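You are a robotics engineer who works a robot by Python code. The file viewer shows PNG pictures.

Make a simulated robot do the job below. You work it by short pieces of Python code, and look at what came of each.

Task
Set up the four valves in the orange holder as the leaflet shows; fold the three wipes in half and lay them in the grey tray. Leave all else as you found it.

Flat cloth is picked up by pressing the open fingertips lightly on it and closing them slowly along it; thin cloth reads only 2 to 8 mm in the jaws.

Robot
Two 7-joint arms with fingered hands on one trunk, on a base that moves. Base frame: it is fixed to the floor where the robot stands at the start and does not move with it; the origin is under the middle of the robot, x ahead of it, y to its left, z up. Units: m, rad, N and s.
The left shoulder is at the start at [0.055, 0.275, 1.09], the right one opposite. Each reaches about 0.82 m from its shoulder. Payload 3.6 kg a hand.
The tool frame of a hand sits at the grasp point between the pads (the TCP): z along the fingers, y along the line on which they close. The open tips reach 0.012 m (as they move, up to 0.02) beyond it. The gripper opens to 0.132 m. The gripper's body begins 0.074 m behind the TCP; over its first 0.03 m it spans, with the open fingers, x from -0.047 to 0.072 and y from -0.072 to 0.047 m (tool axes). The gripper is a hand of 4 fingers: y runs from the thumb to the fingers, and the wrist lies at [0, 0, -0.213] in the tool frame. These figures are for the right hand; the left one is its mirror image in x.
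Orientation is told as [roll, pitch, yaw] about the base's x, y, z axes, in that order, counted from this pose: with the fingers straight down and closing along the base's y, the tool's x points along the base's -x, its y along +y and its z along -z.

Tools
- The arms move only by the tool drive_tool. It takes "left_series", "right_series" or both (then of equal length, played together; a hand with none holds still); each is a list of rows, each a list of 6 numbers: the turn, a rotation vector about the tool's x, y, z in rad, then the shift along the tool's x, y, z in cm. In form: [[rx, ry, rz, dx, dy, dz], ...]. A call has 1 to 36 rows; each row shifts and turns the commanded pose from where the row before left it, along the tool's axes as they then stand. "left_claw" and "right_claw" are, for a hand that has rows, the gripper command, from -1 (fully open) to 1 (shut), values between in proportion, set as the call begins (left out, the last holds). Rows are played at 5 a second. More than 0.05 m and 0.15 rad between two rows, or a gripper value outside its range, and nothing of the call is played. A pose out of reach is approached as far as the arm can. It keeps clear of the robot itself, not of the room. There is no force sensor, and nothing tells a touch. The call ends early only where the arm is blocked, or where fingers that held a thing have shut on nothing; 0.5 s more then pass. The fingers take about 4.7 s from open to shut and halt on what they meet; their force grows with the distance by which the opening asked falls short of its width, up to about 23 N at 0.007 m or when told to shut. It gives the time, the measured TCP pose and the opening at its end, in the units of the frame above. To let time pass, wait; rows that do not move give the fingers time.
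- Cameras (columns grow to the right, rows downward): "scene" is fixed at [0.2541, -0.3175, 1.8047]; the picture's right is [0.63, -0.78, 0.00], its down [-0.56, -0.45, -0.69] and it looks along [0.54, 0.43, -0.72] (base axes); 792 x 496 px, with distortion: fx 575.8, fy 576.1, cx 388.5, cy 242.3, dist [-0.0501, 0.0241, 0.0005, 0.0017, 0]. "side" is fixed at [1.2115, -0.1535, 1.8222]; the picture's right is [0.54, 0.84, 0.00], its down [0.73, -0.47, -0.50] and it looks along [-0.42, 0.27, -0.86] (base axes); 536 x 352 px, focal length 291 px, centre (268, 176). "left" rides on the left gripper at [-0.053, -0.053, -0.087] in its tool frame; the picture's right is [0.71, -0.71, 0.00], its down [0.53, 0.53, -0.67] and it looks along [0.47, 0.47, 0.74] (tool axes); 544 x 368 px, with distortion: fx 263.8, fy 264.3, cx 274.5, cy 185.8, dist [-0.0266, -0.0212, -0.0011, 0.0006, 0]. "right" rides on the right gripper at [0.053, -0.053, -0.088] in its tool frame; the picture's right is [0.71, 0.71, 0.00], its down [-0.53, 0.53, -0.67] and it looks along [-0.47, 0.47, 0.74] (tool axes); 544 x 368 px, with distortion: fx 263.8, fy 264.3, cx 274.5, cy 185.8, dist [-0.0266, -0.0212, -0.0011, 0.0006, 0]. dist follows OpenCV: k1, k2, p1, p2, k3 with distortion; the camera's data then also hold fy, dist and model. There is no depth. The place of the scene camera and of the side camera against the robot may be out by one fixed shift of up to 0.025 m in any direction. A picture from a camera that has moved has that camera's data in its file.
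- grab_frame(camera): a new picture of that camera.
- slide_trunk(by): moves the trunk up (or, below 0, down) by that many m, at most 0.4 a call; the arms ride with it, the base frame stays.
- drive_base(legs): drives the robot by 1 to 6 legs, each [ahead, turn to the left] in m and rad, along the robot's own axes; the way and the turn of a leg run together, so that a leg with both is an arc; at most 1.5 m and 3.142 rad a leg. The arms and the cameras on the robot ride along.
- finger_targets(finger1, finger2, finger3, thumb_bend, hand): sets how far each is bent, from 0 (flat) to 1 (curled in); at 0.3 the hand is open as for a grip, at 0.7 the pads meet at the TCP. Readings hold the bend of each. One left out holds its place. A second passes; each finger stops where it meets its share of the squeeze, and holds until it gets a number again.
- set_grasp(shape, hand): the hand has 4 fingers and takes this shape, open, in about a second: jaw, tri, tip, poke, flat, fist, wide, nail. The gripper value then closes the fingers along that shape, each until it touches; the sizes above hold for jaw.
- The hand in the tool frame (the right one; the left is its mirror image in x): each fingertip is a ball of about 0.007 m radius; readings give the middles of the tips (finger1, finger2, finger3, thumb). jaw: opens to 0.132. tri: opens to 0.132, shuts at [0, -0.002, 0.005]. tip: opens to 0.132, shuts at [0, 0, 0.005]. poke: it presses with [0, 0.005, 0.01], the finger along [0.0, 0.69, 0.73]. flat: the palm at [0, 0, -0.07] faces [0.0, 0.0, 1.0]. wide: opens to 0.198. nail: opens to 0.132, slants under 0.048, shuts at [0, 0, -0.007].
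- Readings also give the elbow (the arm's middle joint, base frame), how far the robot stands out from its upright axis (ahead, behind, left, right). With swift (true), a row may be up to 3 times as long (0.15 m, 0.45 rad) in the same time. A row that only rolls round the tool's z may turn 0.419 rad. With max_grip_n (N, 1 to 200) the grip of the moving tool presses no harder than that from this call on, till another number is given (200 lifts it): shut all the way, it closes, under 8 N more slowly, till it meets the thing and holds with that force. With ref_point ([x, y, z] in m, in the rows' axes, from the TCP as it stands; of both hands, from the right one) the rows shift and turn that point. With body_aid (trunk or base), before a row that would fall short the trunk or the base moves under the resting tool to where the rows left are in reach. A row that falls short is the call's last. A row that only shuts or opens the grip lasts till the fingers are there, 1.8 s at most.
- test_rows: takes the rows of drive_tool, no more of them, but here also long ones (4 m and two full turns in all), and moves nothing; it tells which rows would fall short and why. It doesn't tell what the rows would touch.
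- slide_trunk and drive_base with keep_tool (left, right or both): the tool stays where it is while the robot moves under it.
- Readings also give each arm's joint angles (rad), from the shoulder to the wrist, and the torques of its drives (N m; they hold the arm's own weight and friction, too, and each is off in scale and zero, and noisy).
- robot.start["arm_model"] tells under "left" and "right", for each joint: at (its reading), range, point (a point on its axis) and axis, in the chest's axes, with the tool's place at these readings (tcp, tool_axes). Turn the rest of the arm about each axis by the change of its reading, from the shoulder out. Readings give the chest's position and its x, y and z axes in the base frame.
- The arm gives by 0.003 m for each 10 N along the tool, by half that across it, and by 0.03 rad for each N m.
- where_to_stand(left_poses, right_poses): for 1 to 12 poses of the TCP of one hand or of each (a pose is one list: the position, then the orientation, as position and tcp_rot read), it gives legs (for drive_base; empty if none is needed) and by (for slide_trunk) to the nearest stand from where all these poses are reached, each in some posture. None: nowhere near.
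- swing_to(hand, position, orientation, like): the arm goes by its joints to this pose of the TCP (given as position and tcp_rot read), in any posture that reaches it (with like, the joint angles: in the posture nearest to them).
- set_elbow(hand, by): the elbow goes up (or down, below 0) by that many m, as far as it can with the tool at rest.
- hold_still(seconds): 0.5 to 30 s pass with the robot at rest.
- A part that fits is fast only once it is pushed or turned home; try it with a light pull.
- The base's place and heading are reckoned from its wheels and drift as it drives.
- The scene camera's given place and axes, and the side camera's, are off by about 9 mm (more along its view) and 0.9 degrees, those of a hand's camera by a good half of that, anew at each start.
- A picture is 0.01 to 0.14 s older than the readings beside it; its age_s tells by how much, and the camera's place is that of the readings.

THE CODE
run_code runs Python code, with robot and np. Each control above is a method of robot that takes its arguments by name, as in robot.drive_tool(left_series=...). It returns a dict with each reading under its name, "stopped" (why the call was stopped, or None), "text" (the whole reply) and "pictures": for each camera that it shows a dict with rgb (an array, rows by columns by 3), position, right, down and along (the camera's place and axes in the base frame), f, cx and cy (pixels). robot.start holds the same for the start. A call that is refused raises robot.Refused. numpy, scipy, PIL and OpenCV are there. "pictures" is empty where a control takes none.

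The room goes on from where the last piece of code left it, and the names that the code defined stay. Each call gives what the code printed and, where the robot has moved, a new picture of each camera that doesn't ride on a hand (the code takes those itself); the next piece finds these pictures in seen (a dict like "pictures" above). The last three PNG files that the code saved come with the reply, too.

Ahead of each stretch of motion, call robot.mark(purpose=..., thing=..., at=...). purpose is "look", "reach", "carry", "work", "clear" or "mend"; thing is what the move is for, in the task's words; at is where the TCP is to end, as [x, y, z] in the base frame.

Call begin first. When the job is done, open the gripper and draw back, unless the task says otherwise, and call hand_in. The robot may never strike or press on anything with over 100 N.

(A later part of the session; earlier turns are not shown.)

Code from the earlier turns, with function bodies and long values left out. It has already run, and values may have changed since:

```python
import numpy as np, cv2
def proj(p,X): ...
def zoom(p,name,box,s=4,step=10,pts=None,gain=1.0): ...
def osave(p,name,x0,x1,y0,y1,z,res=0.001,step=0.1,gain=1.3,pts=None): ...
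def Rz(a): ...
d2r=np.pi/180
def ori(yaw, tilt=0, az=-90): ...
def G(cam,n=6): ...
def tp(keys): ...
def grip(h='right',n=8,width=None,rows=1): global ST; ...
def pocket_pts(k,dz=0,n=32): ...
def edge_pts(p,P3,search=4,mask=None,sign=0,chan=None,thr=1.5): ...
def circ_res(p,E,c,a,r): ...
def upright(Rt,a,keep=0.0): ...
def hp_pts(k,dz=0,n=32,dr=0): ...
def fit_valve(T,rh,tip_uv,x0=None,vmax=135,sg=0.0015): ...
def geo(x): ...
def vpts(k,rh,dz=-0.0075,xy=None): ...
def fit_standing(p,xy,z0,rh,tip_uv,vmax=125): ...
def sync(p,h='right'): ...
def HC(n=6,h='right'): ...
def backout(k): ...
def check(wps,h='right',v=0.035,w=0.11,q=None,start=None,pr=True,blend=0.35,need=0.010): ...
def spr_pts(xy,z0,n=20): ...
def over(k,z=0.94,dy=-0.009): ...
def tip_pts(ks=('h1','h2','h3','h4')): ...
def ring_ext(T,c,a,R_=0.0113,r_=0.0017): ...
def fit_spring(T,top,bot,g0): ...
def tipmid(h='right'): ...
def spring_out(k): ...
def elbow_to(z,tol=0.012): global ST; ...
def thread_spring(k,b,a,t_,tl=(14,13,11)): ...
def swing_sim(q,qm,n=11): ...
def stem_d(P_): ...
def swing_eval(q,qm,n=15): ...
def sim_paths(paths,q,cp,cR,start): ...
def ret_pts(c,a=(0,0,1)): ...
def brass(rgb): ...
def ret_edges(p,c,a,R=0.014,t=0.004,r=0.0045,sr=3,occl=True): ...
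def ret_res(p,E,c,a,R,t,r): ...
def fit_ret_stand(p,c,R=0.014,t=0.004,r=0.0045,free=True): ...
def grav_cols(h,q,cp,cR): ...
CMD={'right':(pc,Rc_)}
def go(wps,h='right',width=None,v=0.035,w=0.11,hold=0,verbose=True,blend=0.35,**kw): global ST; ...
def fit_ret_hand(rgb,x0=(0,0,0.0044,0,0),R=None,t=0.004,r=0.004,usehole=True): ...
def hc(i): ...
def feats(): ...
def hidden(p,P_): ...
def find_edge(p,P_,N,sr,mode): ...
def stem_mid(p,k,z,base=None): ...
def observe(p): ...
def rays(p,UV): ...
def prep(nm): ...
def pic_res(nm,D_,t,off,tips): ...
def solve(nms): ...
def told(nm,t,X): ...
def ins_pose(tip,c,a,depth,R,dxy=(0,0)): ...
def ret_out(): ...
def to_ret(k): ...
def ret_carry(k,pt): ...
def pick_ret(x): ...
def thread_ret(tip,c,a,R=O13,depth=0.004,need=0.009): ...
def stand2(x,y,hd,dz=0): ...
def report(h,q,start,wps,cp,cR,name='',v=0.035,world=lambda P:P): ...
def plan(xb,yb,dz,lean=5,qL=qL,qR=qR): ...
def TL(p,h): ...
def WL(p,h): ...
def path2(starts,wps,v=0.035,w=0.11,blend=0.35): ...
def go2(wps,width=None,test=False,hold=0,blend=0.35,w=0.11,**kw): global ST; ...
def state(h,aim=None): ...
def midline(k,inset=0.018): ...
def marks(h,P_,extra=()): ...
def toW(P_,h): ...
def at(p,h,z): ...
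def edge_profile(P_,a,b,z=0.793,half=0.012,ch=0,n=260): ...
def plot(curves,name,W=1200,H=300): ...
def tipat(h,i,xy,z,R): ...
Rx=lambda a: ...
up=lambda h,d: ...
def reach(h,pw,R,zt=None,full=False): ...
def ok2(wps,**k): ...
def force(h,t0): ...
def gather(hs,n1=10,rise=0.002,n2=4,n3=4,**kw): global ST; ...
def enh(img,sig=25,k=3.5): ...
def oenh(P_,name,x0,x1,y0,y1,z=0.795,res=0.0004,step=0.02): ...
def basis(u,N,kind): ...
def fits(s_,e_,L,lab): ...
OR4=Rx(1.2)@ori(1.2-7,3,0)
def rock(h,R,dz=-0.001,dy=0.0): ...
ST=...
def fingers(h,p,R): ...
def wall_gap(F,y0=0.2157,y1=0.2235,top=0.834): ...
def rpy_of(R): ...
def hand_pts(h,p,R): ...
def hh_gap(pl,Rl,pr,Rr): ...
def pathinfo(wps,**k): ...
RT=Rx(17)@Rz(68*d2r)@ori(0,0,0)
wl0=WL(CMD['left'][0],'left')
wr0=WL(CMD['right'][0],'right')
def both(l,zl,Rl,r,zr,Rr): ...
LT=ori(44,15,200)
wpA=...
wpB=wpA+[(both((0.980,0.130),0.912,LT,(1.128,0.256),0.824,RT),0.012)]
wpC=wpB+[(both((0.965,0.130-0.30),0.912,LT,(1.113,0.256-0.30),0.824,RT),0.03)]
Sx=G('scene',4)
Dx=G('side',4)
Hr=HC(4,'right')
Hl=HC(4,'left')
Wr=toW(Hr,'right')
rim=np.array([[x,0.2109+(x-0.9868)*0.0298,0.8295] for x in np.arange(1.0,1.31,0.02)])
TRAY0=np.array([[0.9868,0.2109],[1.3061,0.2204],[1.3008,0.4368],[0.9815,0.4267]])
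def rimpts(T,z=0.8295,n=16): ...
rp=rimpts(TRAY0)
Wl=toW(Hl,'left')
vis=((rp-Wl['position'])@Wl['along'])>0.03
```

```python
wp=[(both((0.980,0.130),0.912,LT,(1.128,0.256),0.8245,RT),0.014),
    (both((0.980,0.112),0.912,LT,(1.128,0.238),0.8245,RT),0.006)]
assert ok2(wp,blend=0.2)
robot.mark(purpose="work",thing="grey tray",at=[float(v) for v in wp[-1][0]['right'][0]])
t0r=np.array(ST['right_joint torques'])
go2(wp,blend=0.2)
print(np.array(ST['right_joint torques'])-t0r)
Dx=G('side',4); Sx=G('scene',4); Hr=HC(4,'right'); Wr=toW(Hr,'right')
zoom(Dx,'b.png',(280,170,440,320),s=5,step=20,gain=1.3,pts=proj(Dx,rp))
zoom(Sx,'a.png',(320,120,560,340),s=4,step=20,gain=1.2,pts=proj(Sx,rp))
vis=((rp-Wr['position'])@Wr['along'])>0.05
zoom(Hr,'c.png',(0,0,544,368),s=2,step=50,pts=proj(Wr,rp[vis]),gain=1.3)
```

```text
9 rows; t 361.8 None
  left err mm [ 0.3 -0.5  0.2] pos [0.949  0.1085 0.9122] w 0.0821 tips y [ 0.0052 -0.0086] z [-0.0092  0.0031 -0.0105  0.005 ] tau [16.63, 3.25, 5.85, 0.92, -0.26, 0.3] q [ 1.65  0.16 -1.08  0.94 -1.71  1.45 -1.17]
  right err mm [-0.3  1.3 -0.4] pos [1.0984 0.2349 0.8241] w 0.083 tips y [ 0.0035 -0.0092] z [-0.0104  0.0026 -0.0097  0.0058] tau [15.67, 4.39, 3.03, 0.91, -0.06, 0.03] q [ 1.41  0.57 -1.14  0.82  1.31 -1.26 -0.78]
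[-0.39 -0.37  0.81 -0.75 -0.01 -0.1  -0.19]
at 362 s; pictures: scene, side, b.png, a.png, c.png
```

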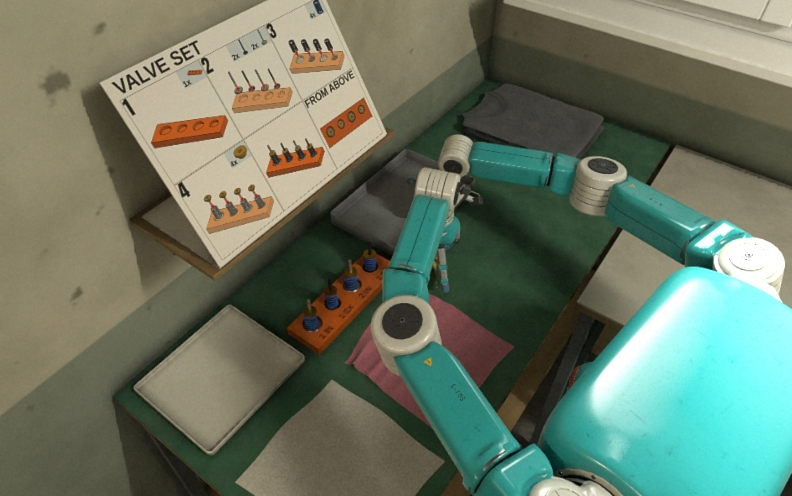

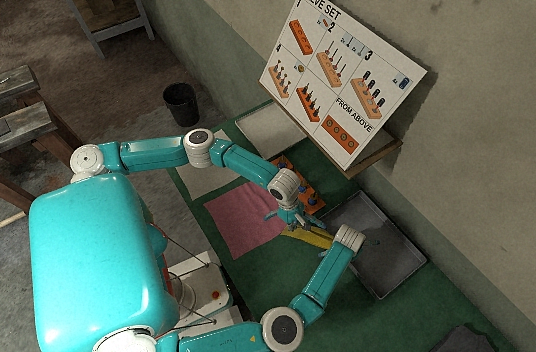

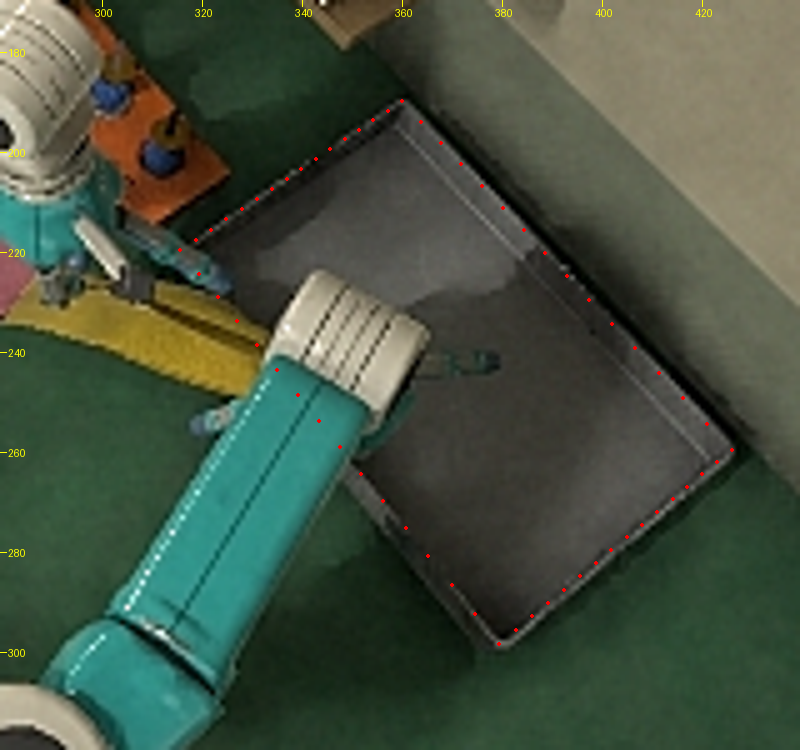

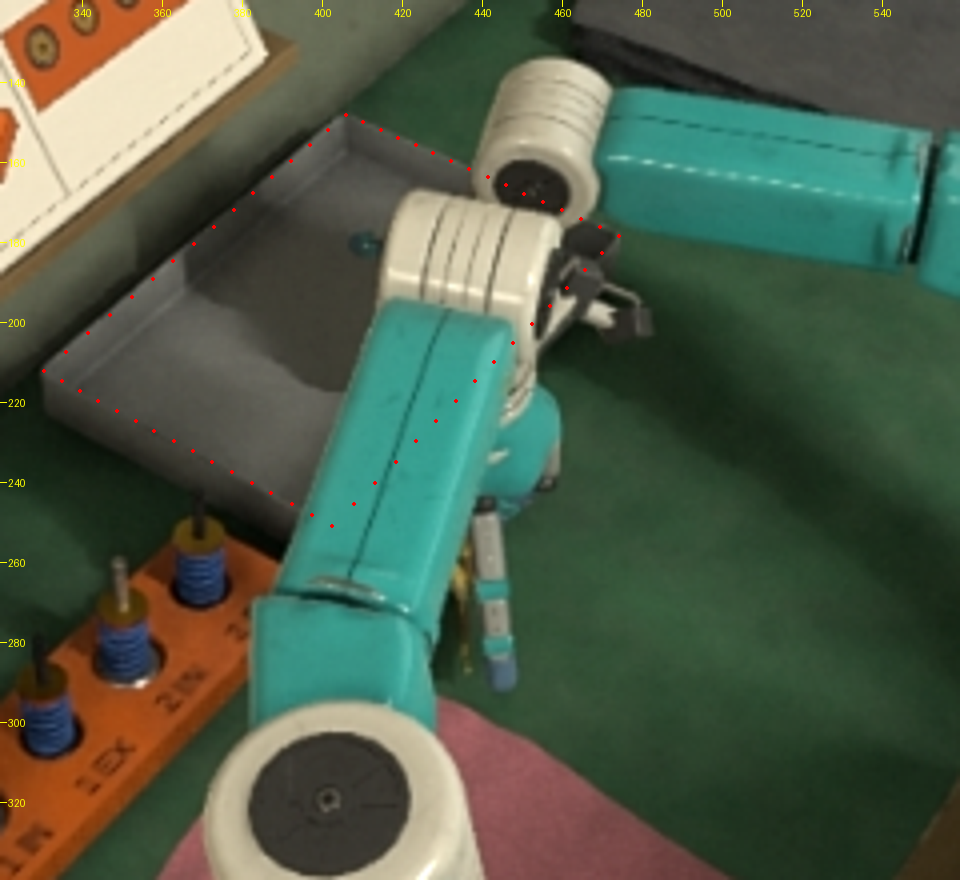

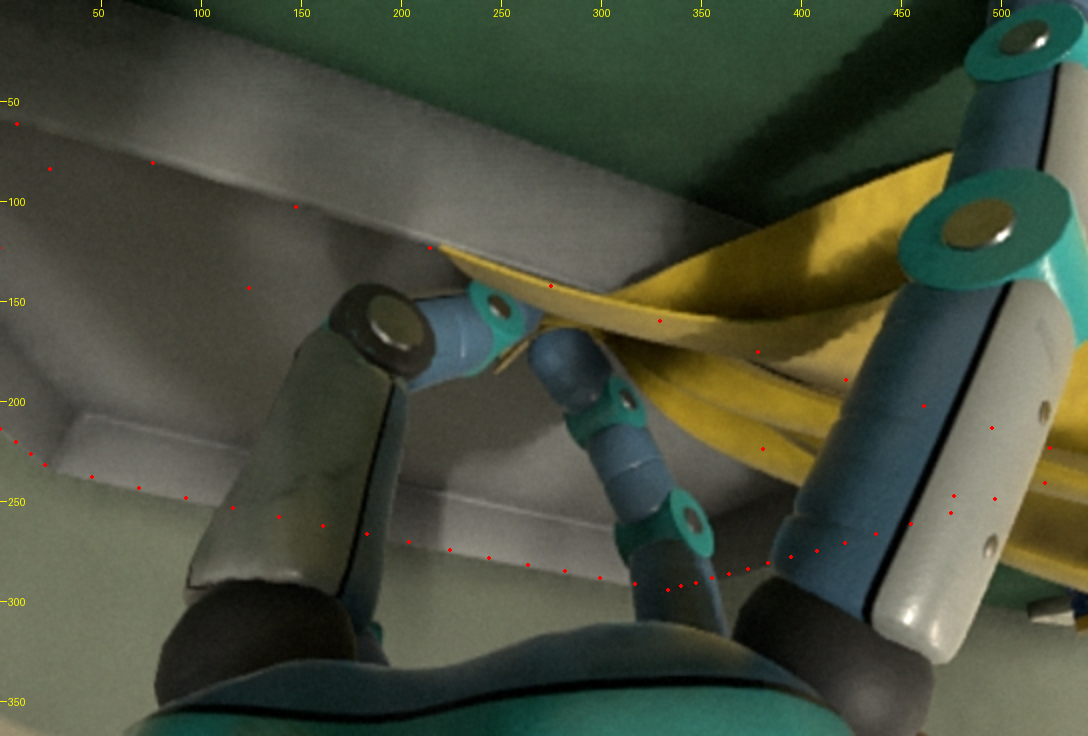

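```python
wp=[(both((0.980,0.103),0.912,LT,(1.128,0.229),0.8235,RT),0.005)]
assert ok2(wp,blend=0.2)
robot.mark(purpose="work",thing="grey tray",at=[float(v) for v in wp[-1][0]['right'][0]])
t0r=np.array(ST['right_joint torques'])
go2(wp,blend=0.2)
print(np.array(ST['right_joint torques'])-t0r)
Dx=G('side',4); Sx=G('scene',4); Hr=HC(4,'right'); Wr=toW(Hr,'right')
zoom(Dx,'b.png',(280,170,440,320),s=5,step=20,gain=1.3,pts=proj(Dx,rp))
zoom(Sx,'a.png',(320,120,560,340),s=4,step=20,gain=1.2,pts=proj(Sx,rp))
vis=((rp-Wr['position'])@Wr['along'])>0.05
zoom(Hr,'c.png',(0,0,544,368),s=2,step=50,pts=proj(Wr,rp[vis]),gain=1.3)
```

```text
3 rows; t 363.1 None
  left err mm [ 0.5 -0.5 -0. ] pos [0.9493 0.0995 0.912 ] w 0.0821 tips y [ 0.0054 -0.0086] z [-0.0092  0.0031 -0.0105  0.005 ] tau [15.67, 4.63, 6.12, 1.34, -0.22, 0.33] q [ 1.65  0.17 -1.08  0.99 -1.71  1.46 -1.13]
  right err mm [-0.4  2.5  0. ] pos [1.0984 0.2271 0.8235] w 0.083 tips y [ 0.0039 -0.0092] z [-0.0104  0.0036 -0.0097  0.0058] tau [13.66, 4.89, 2.72, 1.55, 0.11, -0.53] q [ 1.39  0.61 -1.14  0.9   1.3  -1.27 -0.74]
[-2.01  0.5  -0.31  0.64  0.17 -0.56  0.19]
at 363 s; pictures: scene, side, b.png, a.png, c.png
```

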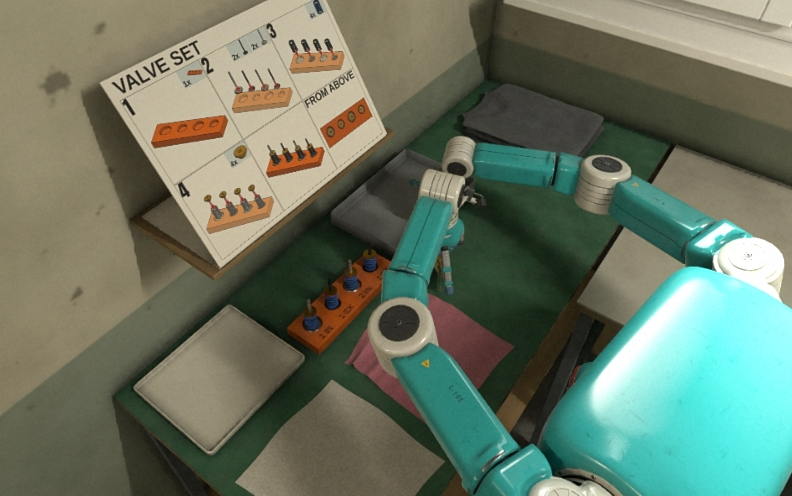

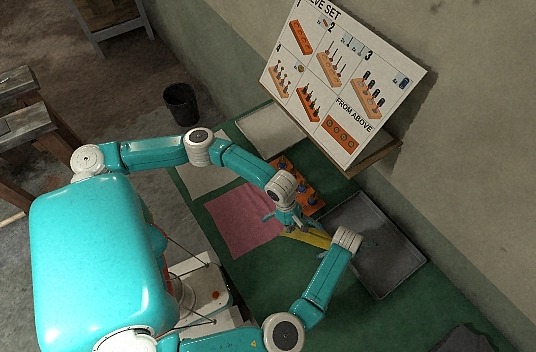

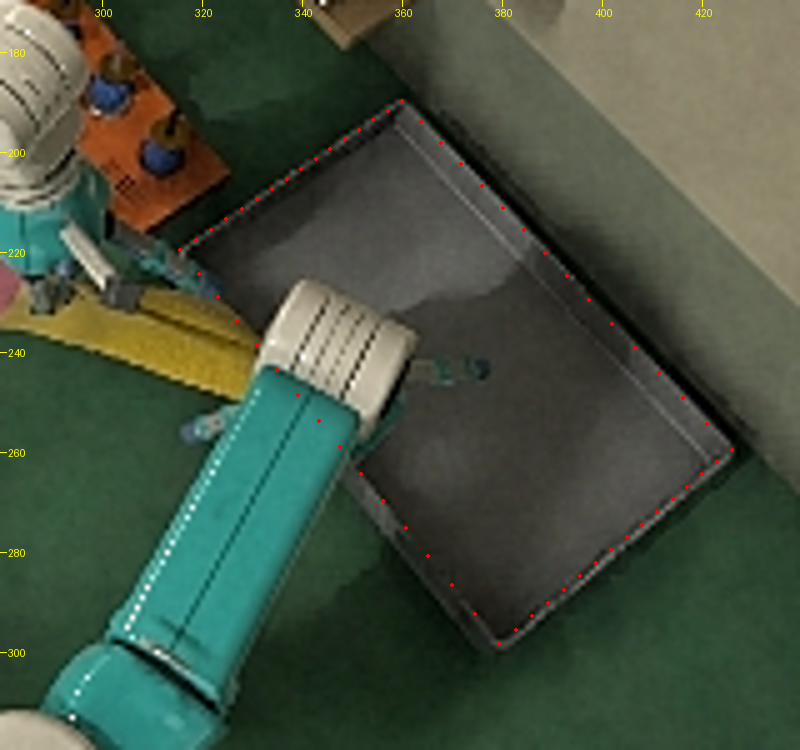

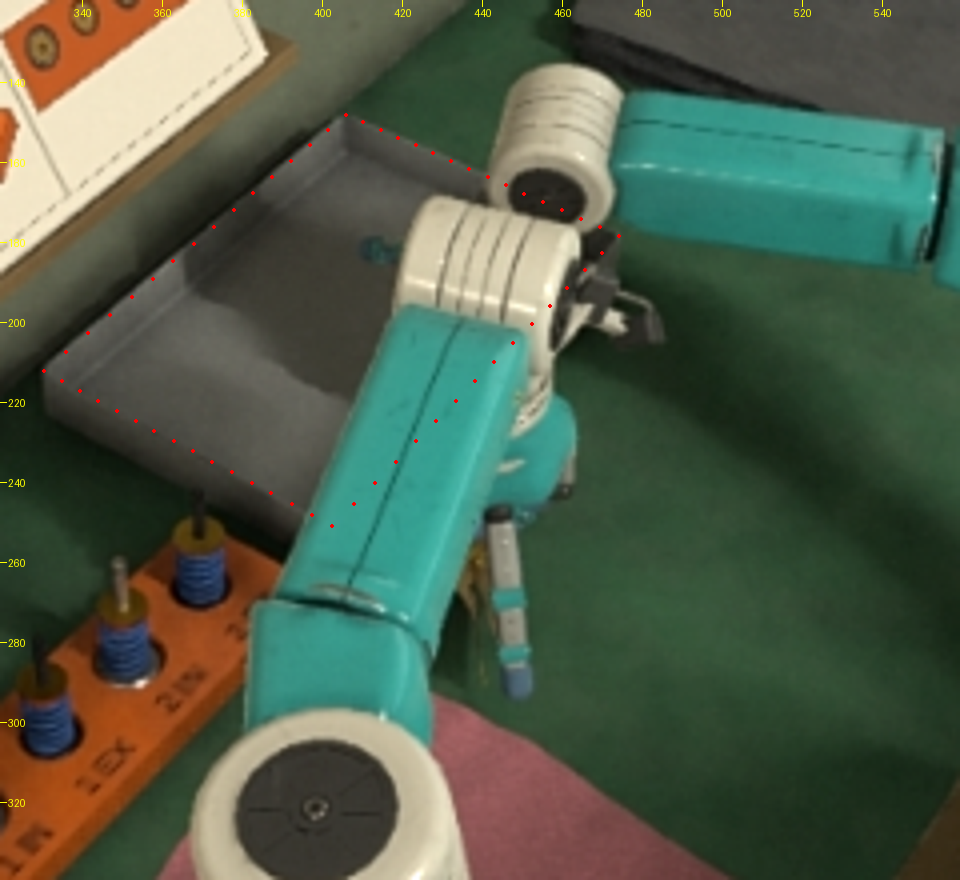

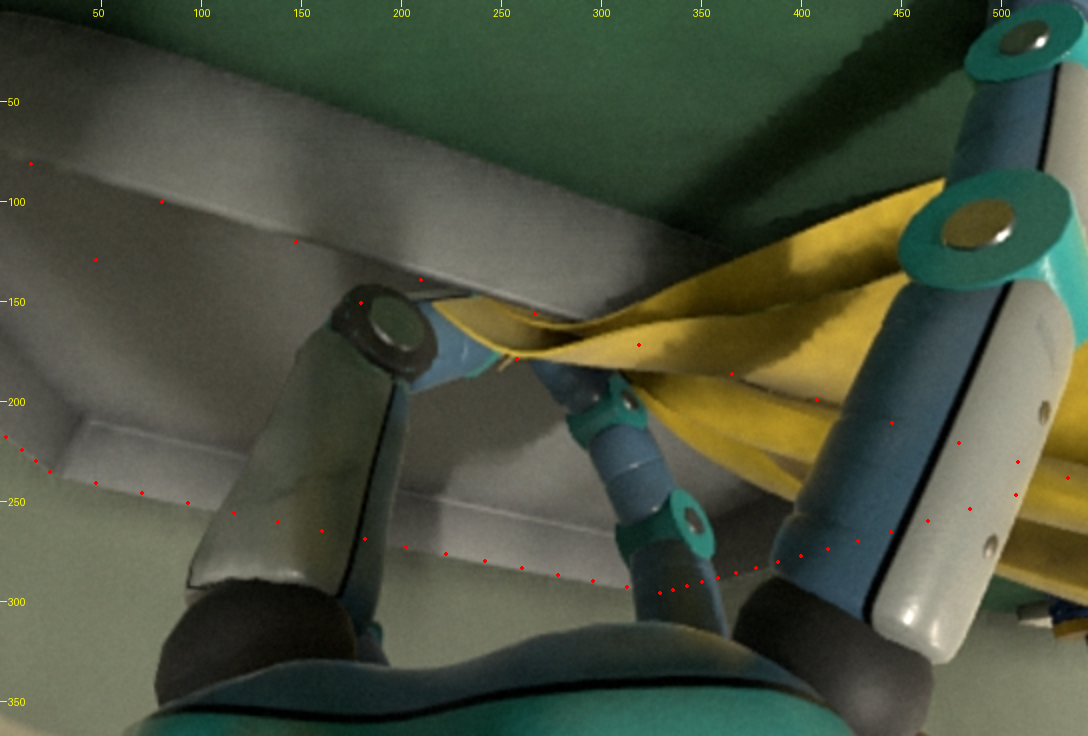

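```python
wp=[(both((0.980,0.095),0.912,LT,(1.128,0.221),0.8235,RT),0.005)]
assert ok2(wp,blend=0.2)
robot.mark(purpose="work",thing="grey tray",at=[float(v) for v in wp[-1][0]['right'][0]])
go2(wp,blend=0.2)
print(np.array(ST['right_joint torques'])-t0r)
Dx=G('side',4); Sx=G('scene',4); Hr=HC(4,'right'); Wr=toW(Hr,'right')
zoom(Dx,'b.png',(280,170,440,320),s=5,step=20,gain=1.3,pts=proj(Dx,rp))
zoom(Sx,'a.png',(320,120,560,340),s=4,step=20,gain=1.2,pts=proj(Sx,rp))
vis=((rp-Wr['position'])@Wr['along'])>0.05
zoom(Hr,'c.png',(0,0,544,368),s=2,step=50,pts=proj(Wr,rp[vis]),gain=1.3)
```

```text
3 rows; t 364.4 None
  left err mm [ 0.1 -0.9 -0.2] pos [0.949  0.0912 0.9118] w 0.0821 tips y [ 0.0054 -0.0086] z [-0.0092  0.0031 -0.0105  0.005 ] tau [15.71, 4.03, 6.06, 1.44, -0.26, 0.28] q [ 1.64  0.18 -1.08  1.04 -1.72  1.46 -1.09]
  right err mm [-0.7  2.2  0.4] pos [1.0982 0.2188 0.8239] w 0.083 tips y [ 0.0039 -0.0092] z [-0.0104  0.0036 -0.0097  0.0058] tau [14.26, 3.97, 2.81, 1.04, 0.21, -0.44] q [ 1.38  0.64 -1.14  0.97  1.29 -1.28 -0.7 ]
[-1.41 -0.42 -0.22  0.13  0.27 -0.47  0.19]
at 367 s; pictures: scene, side, b.png, a.png, c.png
```

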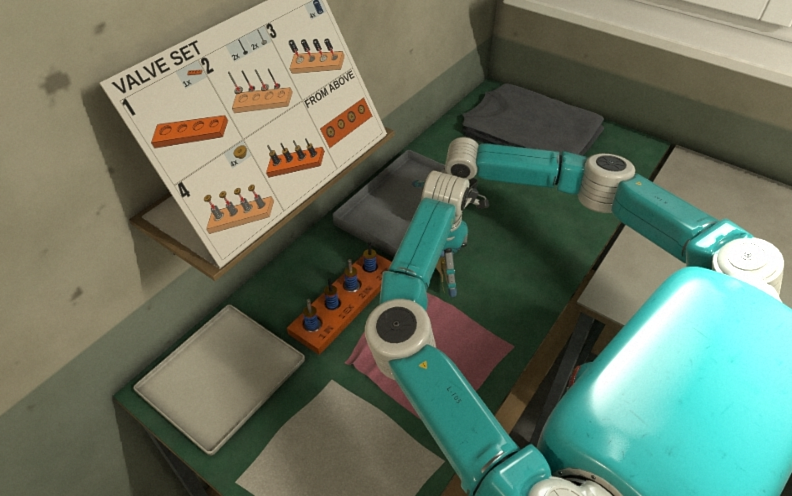

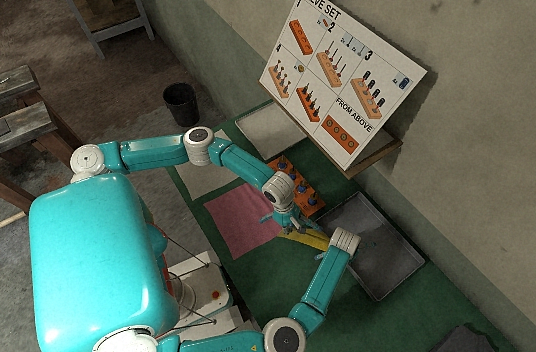

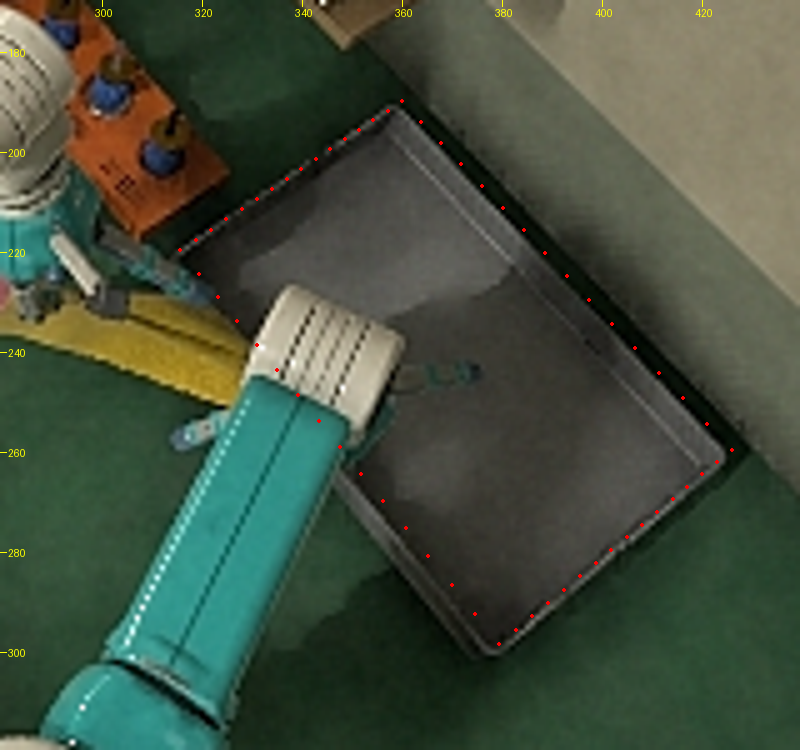

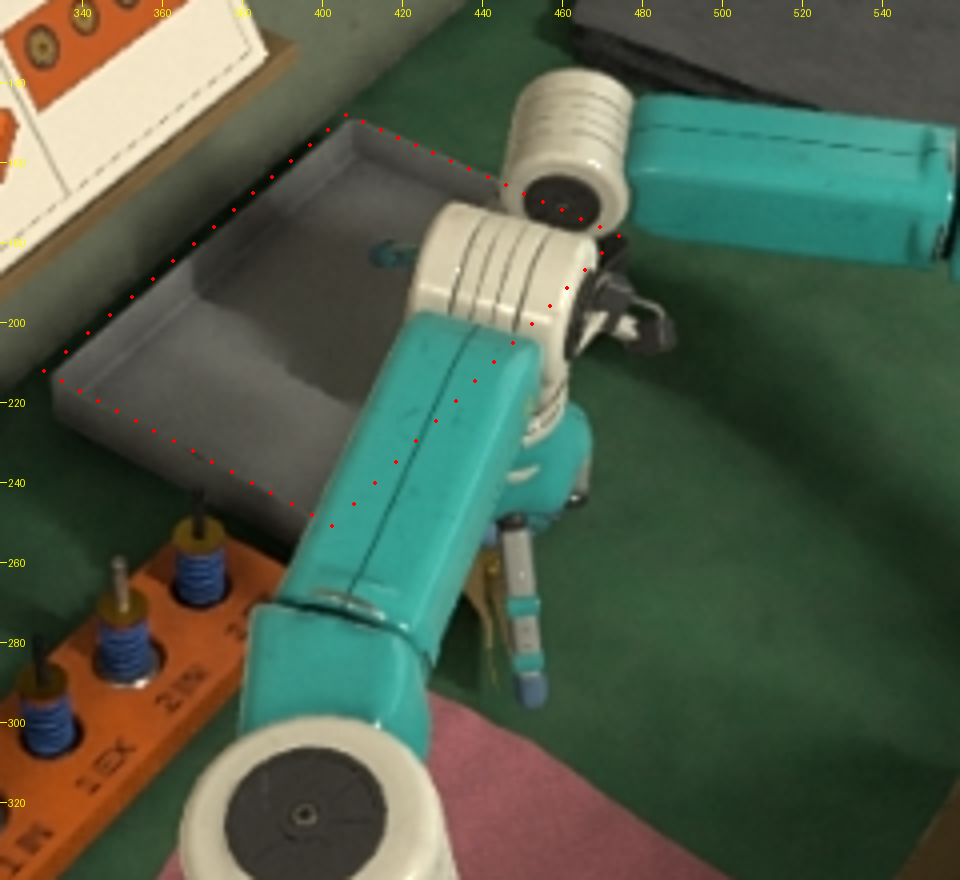

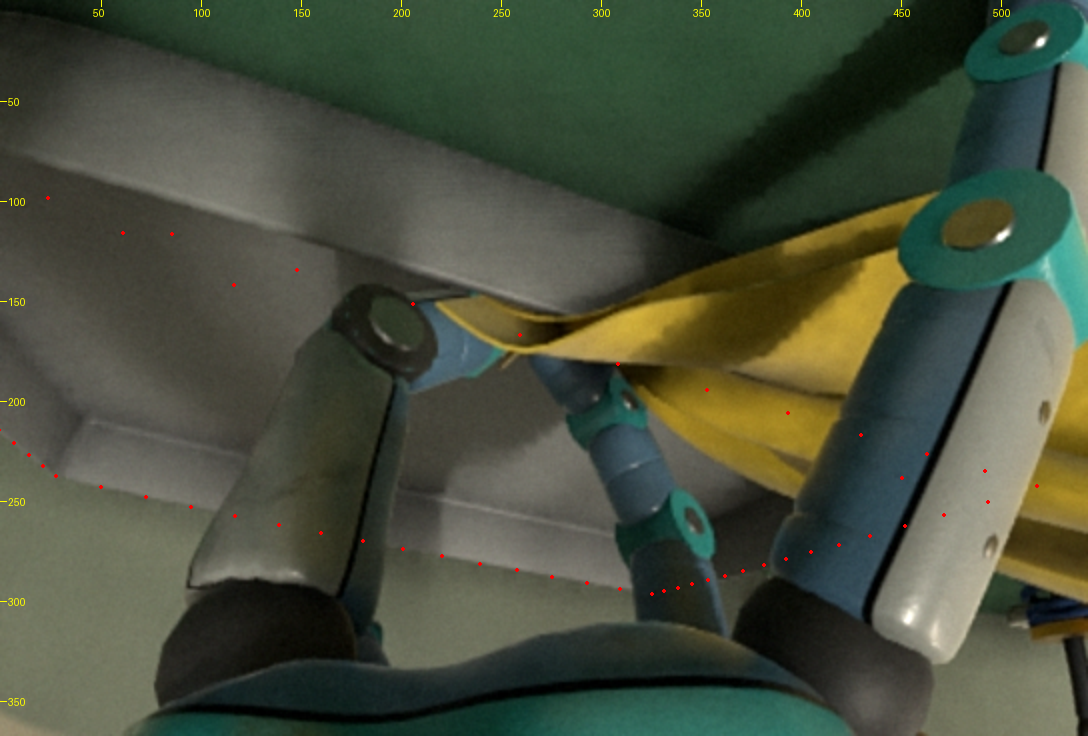

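```python
RT2=Rx(15)@Rz(68*d2r)@ori(0,0,0)
wp=[(both((0.972,-0.03),0.912,ori(38,13,195),(1.124,0.075),0.8235,RT),0.02),
    (both((0.935,-0.145),0.912,ori(26,9,190),(1.113,-0.083),0.8235,RT),0.02)]
P=pathinfo(wp); assert ok2(wp)
robot.mark(purpose="work",thing="grey tray",at=[float(v) for v in wp[-1][0]['right'][0]])
go2(wp)
Dx=G('side',4); Sx=G('scene',4); Hr=HC(4,'right'); Wr=toW(Hr,'right')
T1=TRAY0+[-0.015,-0.313]; rp1=rimpts(T1)
osave(Dx,'b.png',0.65,1.45,-0.25,0.35,0.8295,res=0.001,step=0.1,pts=rp1[:,:2])
osave(Sx,'a.png',0.65,1.45,-0.25,0.35,0.8295,res=0.001,step=0.1,pts=rp1[:,:2])
vis=((rp1-Wr['position'])@Wr['along'])>0.05
zoom(Hr,'c.png',(0,0,544,368),s=2,step=50,pts=proj(Wr,rp1[vis]),gain=1.3)
```

```text
19 rows; dist [0.212 0.212 0.211 0.21  0.208 0.207 0.206 0.205 0.204 0.204 0.203 0.204 0.204 0.204 0.205 0.206 0.207 0.207 0.207] 
 gap [0.037, 0.036, 0.035, 0.034, 0.033, 0.032, 0.031, 0.03, 0.03, 0.03, 0.031, 0.032, 0.034, 0.035, 0.037, 0.039, 0.041, 0.042, 0.042]
19 rows; t 372.3 None
  left err mm [ 0.5 -0.6  0.1] pos [ 0.9063 -0.1489  0.9121] w 0.0821 tips y [ 0.0054 -0.0086] z [-0.0092  0.0031 -0.0105  0.005 ] tau [12.07, 2.69, 6.68, -0.01, -0.33, 0.14] q [ 1.6   0.23 -1.11  1.93 -1.67  1.62 -0.58]
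  right err mm [-0.3  2.8  0.6] pos [ 1.086  -0.0847  0.8241] w 0.083 tips y [ 0.0056 -0.008 ] z [-0.0104  0.0029 -0.0097  0.0061] tau [6.4, 3.86, 1.66, 2.22, 0.86, -0.18] q [ 1.06  1.26 -1.09  2.45  1.12 -1.44  0.13]
at 373 s; pictures: scene, side, b.png, a.png, c.png
```

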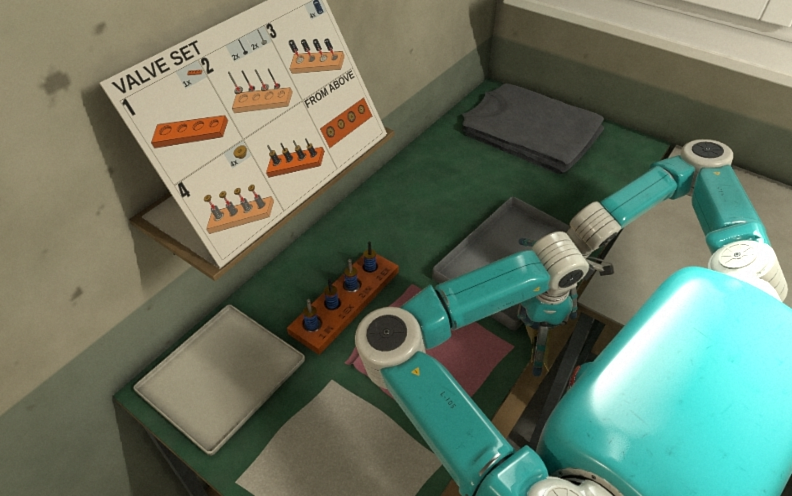

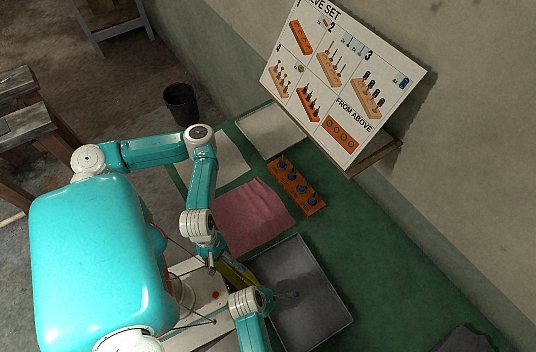

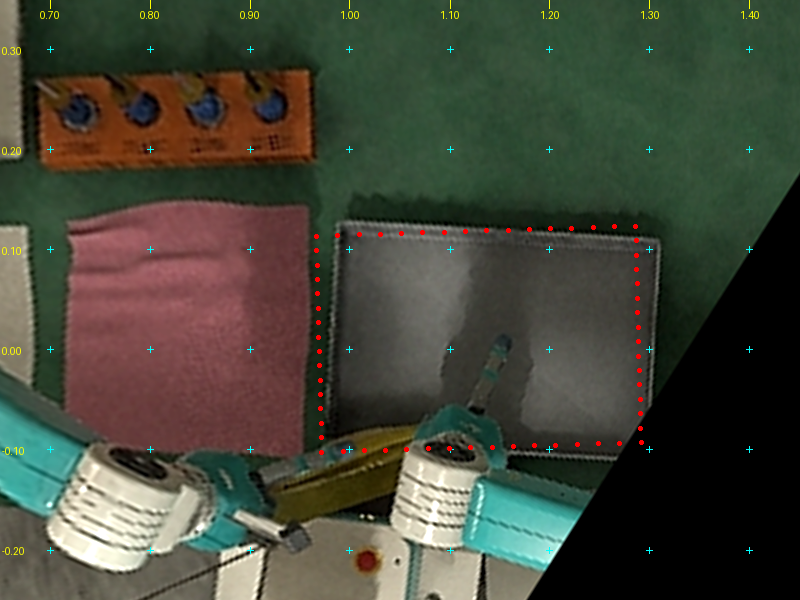

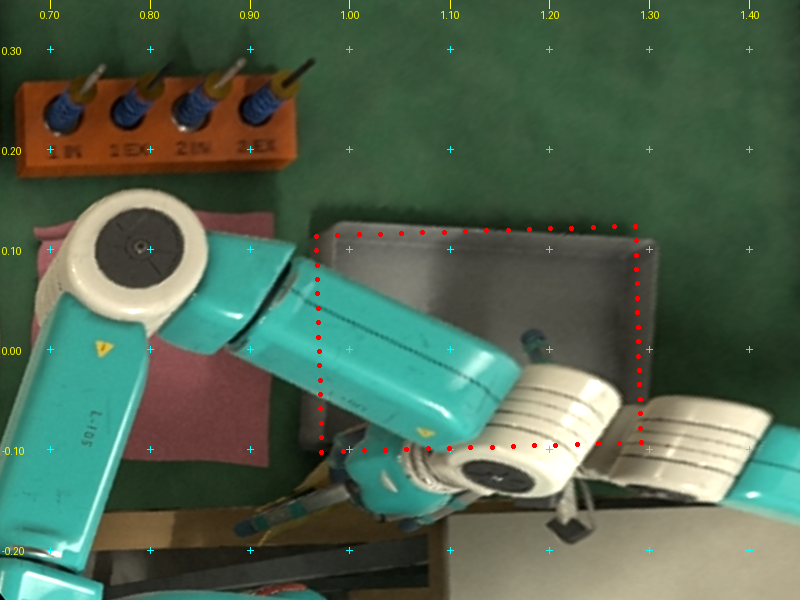

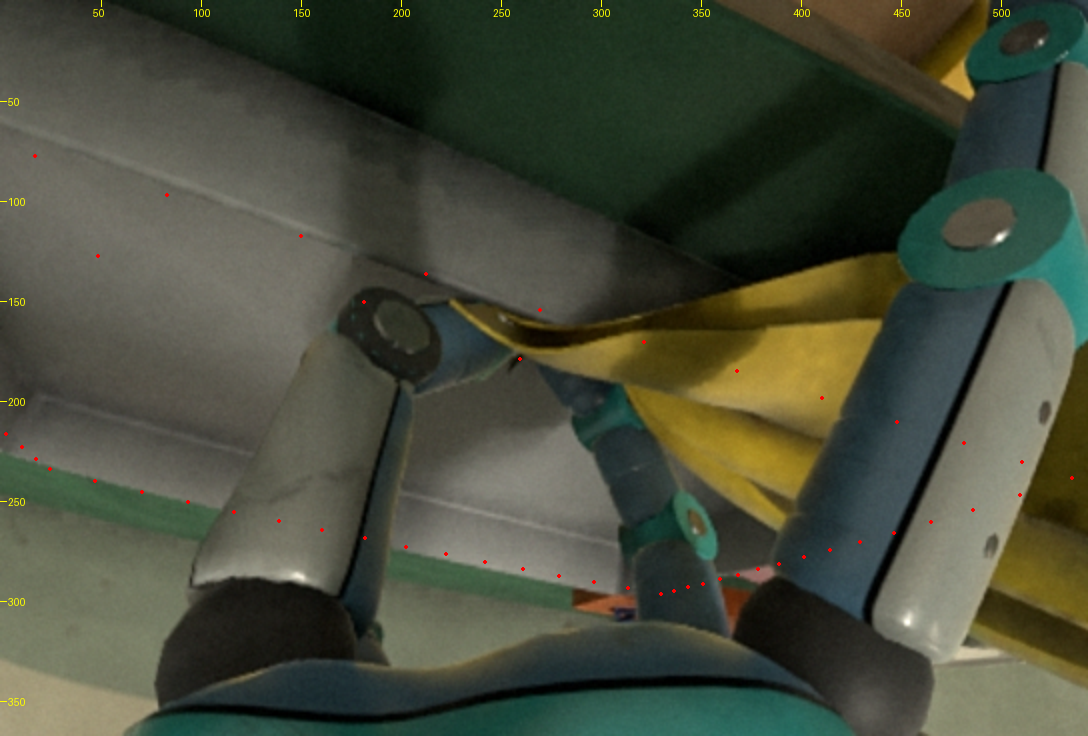

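```python
TSZ=np.array([0.3194,0.2162])
def traycorn(c,yaw): return np.array([c+Rz(yaw*d2r)[:2,:2]@(TSZ/2*s) for s in ([-1,-1],[1,-1],[1,1],[-1,1])])
TC=np.array([1.1425,0.010]); TY=-3.3
def T(u,v): return TC+Rz(TY*d2r)[:2,:2]@np.array([u,v])
rp1=rimpts(traycorn(TC,TY))
osave(Dx,'b.png',0.9,1.4,-0.2,0.2,0.8295,res=0.0005,step=0.1,pts=rp1[:,:2])
vis=((rp1-Wr['position'])@Wr['along'])>0.05
zoom(Hr,'c.png',(0,0,544,368),s=2,step=50,pts=proj(Wr,rp1[vis]),gain=1.3)
def lay(v,z,tilt,ll=7,lr=3,u0=-0.012,d=0.2155,toe=7):
    Q=Rz(TY*d2r)
    return both(T(u0-d/2,v),z+0.001,Q@Rx(tilt)@ori(toe,ll,180),T(u0+d/2,v),z,Q@Rx(tilt)@ori(-toe,lr,0))
RT3=Rx(12)@Rz(50*d2r)@ori(0,0,0)
wp1=[(both((0.94,-0.13),0.945,ori(22,9,190),(1.118,-0.068),0.885,RT3),0.018),
     (lay(-0.07,0.945,8,10,u0=-0.05,d=0.208),0.025),(lay(0.06,0.93,10,11),0.025)]
P=pathinfo(wp1); print(ok2(wp1))
wp2=wp1+[(lay(0.062,0.895,12,10),0.015),(lay(0.04,0.885,15,9),0.01),(lay(-0.028,0.818,25,6),0.012)]
P=pathinfo(wp2); print(ok2(wp2)); go2(wp2,test=True)
```

```text
22 rows; dist [0.207 0.205 0.203 0.2   0.198 0.196 0.195 0.195 0.196 0.196 0.198 0.2   0.202 0.205 0.208 0.209 0.211 0.212 0.214 0.215 0.215 0.216] 
 gap [0.042, 0.041, 0.04, 0.039, 0.039, 0.041, 0.04, 0.034, 0.029, 0.023, 0.017, 0.011, 0.006, 0.005, 0.006, 0.008, 0.009, 0.011, 0.012, 0.013, 0.014, 0.014]
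True
35 rows; dist [0.207 0.205 0.203 0.2   0.198 0.196 0.195 0.195 0.196 0.196 0.198 0.2   0.202 0.205 0.208 0.209 0.211 0.212 0.213 0.215 0.215 0.216 0.216 0.216 0.216 0.216
 0.216 0.216 0.216 0.216 0.216 0.216 0.216 0.216 0.216] 
 gap [0.042, 0.041, 0.04, 0.039, 0.039, 0.041, 0.04, 0.035, 0.029, 0.023, 0.018, 0.011, 0.006, 0.005, 0.006, 0.008, 0.009, 0.011, 0.012, 0.013, 0.014, 0.014, 0.013, 0.013, 0.013, 0.013, 0.012, 0.012, 0.012, 0.012, 0.011, 0.011, 0.011, 0.011, 0.011]
True
left 35 rows margins [1.22 0.41 1.15 0.59 0.77 0.35 1.23] maxj2 0.25 minj4 0.90 shelf 0.172
right 35 rows margins [1.73 1.03 1.47 0.06 1.17 0.45 1.95] maxj2 1.54 minj4 1.66 shelf 0.291
every row is in reach
left fingertips at the last pose, as now bent (base frame): [[1.085, -0.018, 0.841], [0.992, -0.008, 0.818], [0.893, -0.02, 0.814], [0.993, -0.02, 0.811]]
right fingertips at the last pose, as now bent (base frame): [[1.115, -0.015, 0.836], [1.21, -0.018, 0.817], [1.304, -0.043, 0.817], [1.208, -0.029, 0.81]]
at 373 s; pictures: scene, side, b.png, c.png
```

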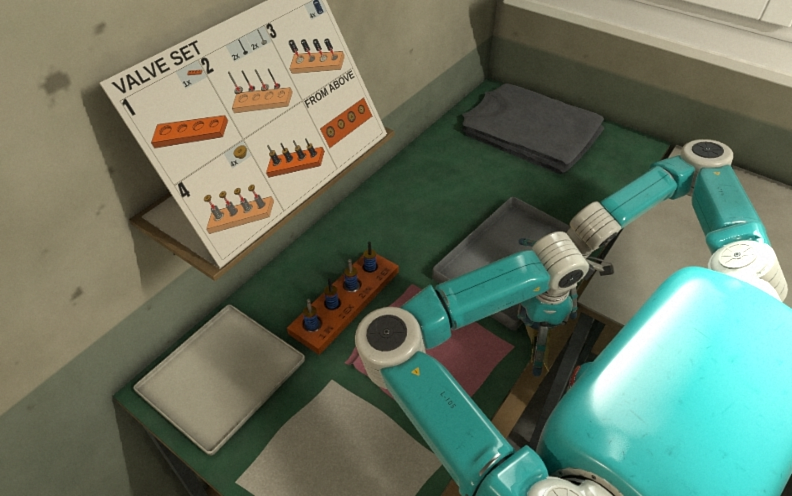

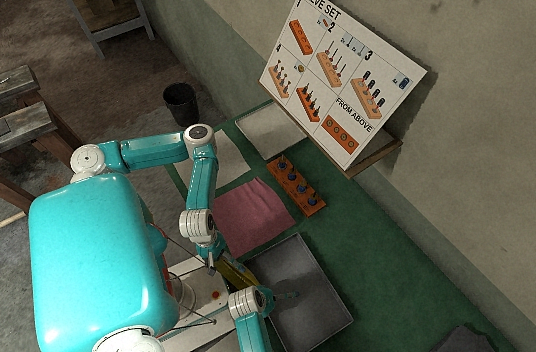

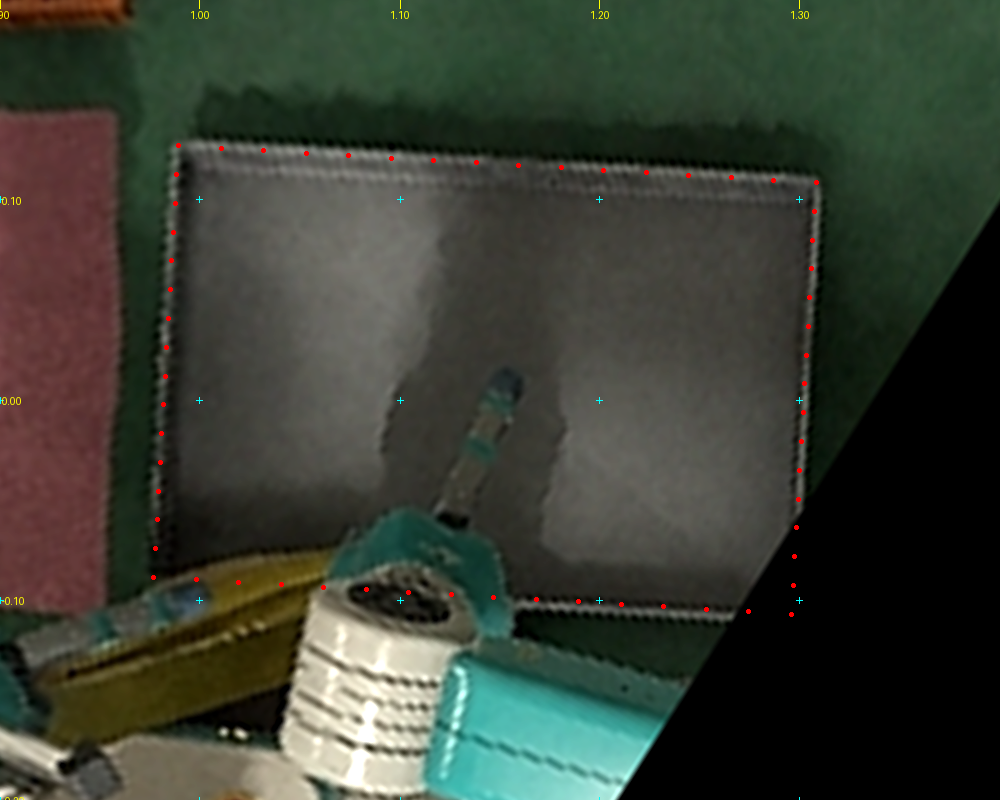

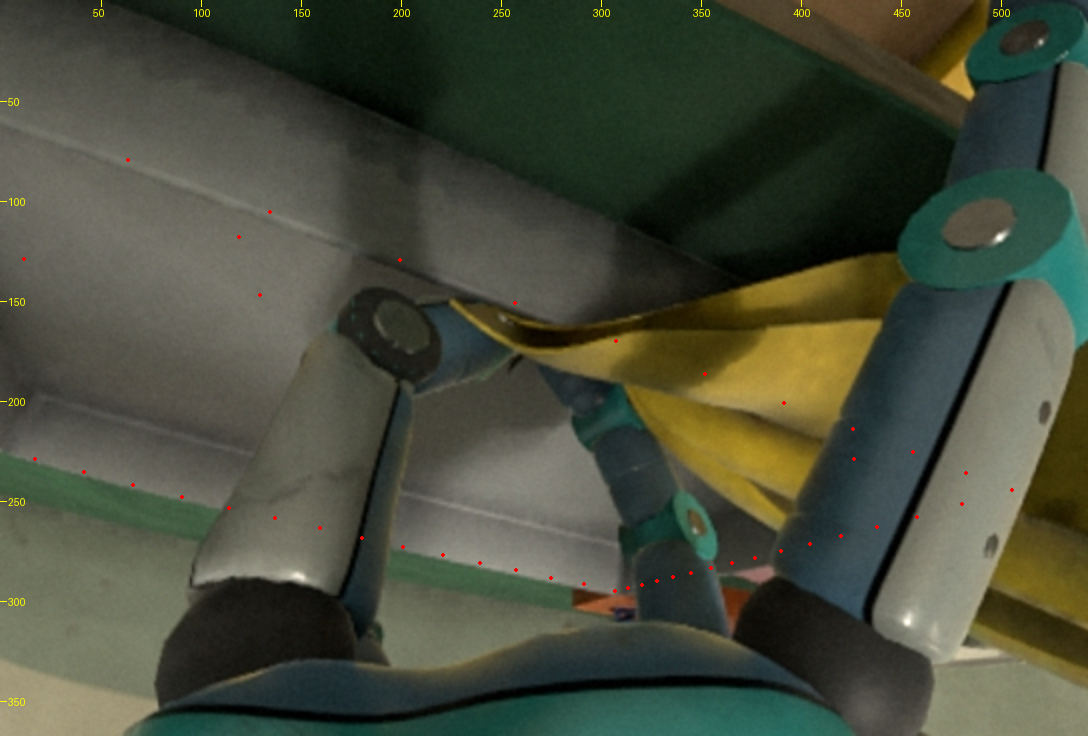

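```python
def tray_gap(h,p,R,top=0.834):
    F=fingers(h,np.r_[WL(p,h)[:2],p[2]],R); out={}
    for k,(P_,r_) in F.items():
        uv=(P_[:,:2]-TC)@Rz(TY*d2r)[:2,:2]; a=np.abs(uv)-(TSZ/2-0.001)
        dxy=np.where((a<0).all(1),-a.max(1),np.linalg.norm(np.maximum(a,0),axis=1)); dxy=np.maximum(dxy-0.002,0)
        out[k]=float((np.hypot(dxy,np.maximum(P_[:,2]-top,0))-r_).min())
    k=min(out,key=out.get); return k,round(out[k],3)
def traycheck(wps,**k):
    hs=list(wps[0][0]); P=path2({h:CMD[h] for h in hs},wps,**k)
    for h in hs:
        g=[tray_gap(h,*x) for x in P[h]]; print(h,[x[1] for x in g],min(g,key=lambda x:x[1]))
wp1=[(both((0.94,-0.13),0.945,ori(22,9,190),(1.118,-0.068),0.885,RT3),0.018),
     (lay(-0.07,0.945,8,10,u0=-0.05,d=0.210,toe=10),0.025),(lay(0.06,0.925,10,11),0.025)]
traycheck(wp1); P=pathinfo(wp1); assert ok2(wp1)
robot.mark(purpose="carry",thing="yellow wipe",at=[float(v) for v in wp1[-1][0]['right'][0]])
go2(wp1)
Dx=G('side',4); Sx=G('scene',4); Hr=HC(4,'right'); Wr=toW(Hr,'right'); Hl=HC(4,'left'); Wl=toW(Hl,'left')
zoom(Hr,'c.png',(0,0,544,368),s=2,step=50,gain=1.3)
zoom(Hl,'b.png',(0,0,544,368),s=2,step=50,gain=1.3)
zoom(Dx,'a.png',(220,200,380,352),s=6,step=20,gain=1.4,pts=proj(Dx,rp1))
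```

```text
left [0.093, 0.095, 0.099, 0.104, 0.109, 0.109, 0.106, 0.104, 0.102, 0.1, 0.099, 0.098, 0.098, 0.098, 0.098, 0.097, 0.094, 0.092, 0.09, 0.088, 0.087, 0.086, 0.086] ('thumb', 0.086)
right [-0.01, -0.004, 0.007, 0.022, 0.036, 0.045, 0.051, 0.056, 0.061, 0.067, 0.073, 0.078, 0.084, 0.09, 0.095, 0.1, 0.101, 0.098, 0.095, 0.093, 0.091, 0.09, 0.089] ('thumb', -0.01)
23 rows; dist [0.207 0.205 0.203 0.2   0.198 0.196 0.196 0.196 0.196 0.197 0.198 0.2   0.202 0.205 0.208 0.21  0.211 0.212 0.213 0.214 0.215 0.215 0.216] 
 gap [0.042, 0.041, 0.04, 0.039, 0.039, 0.041, 0.041, 0.037, 0.031, 0.026, 0.021, 0.016, 0.01, 0.007, 0.008, 0.009, 0.01, 0.011, 0.012, 0.013, 0.014, 0.014, 0.014]
23 rows; t 377.5 None
  left err mm [ 0.  -1.  -0.2] pos [0.9955 0.0732 0.9258] w 0.0821 tips y [ 0.0054 -0.0086] z [-0.0092  0.0031 -0.0105  0.005 ] tau [14.94, 4.67, 5.01, 0.59, -0.45, 0.14] q [ 1.76  0.04 -1.14  0.89 -1.71  1.44 -1.78]
  right err mm [ 0.   2.1 -0.4] pos [1.2137 0.063  0.9246] w 0.0828 tips y [ 0.0061 -0.0069] z [-0.0104  0.0039 -0.0097  0.0047] tau [11.31, 5.0, 5.34, 0.9, -0.05, 0.09] q [ 1.26  1.26 -0.95  1.64  1.56 -1.54  0.71]
at 379 s; pictures: scene, side, c.png, b.png, a.png
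```

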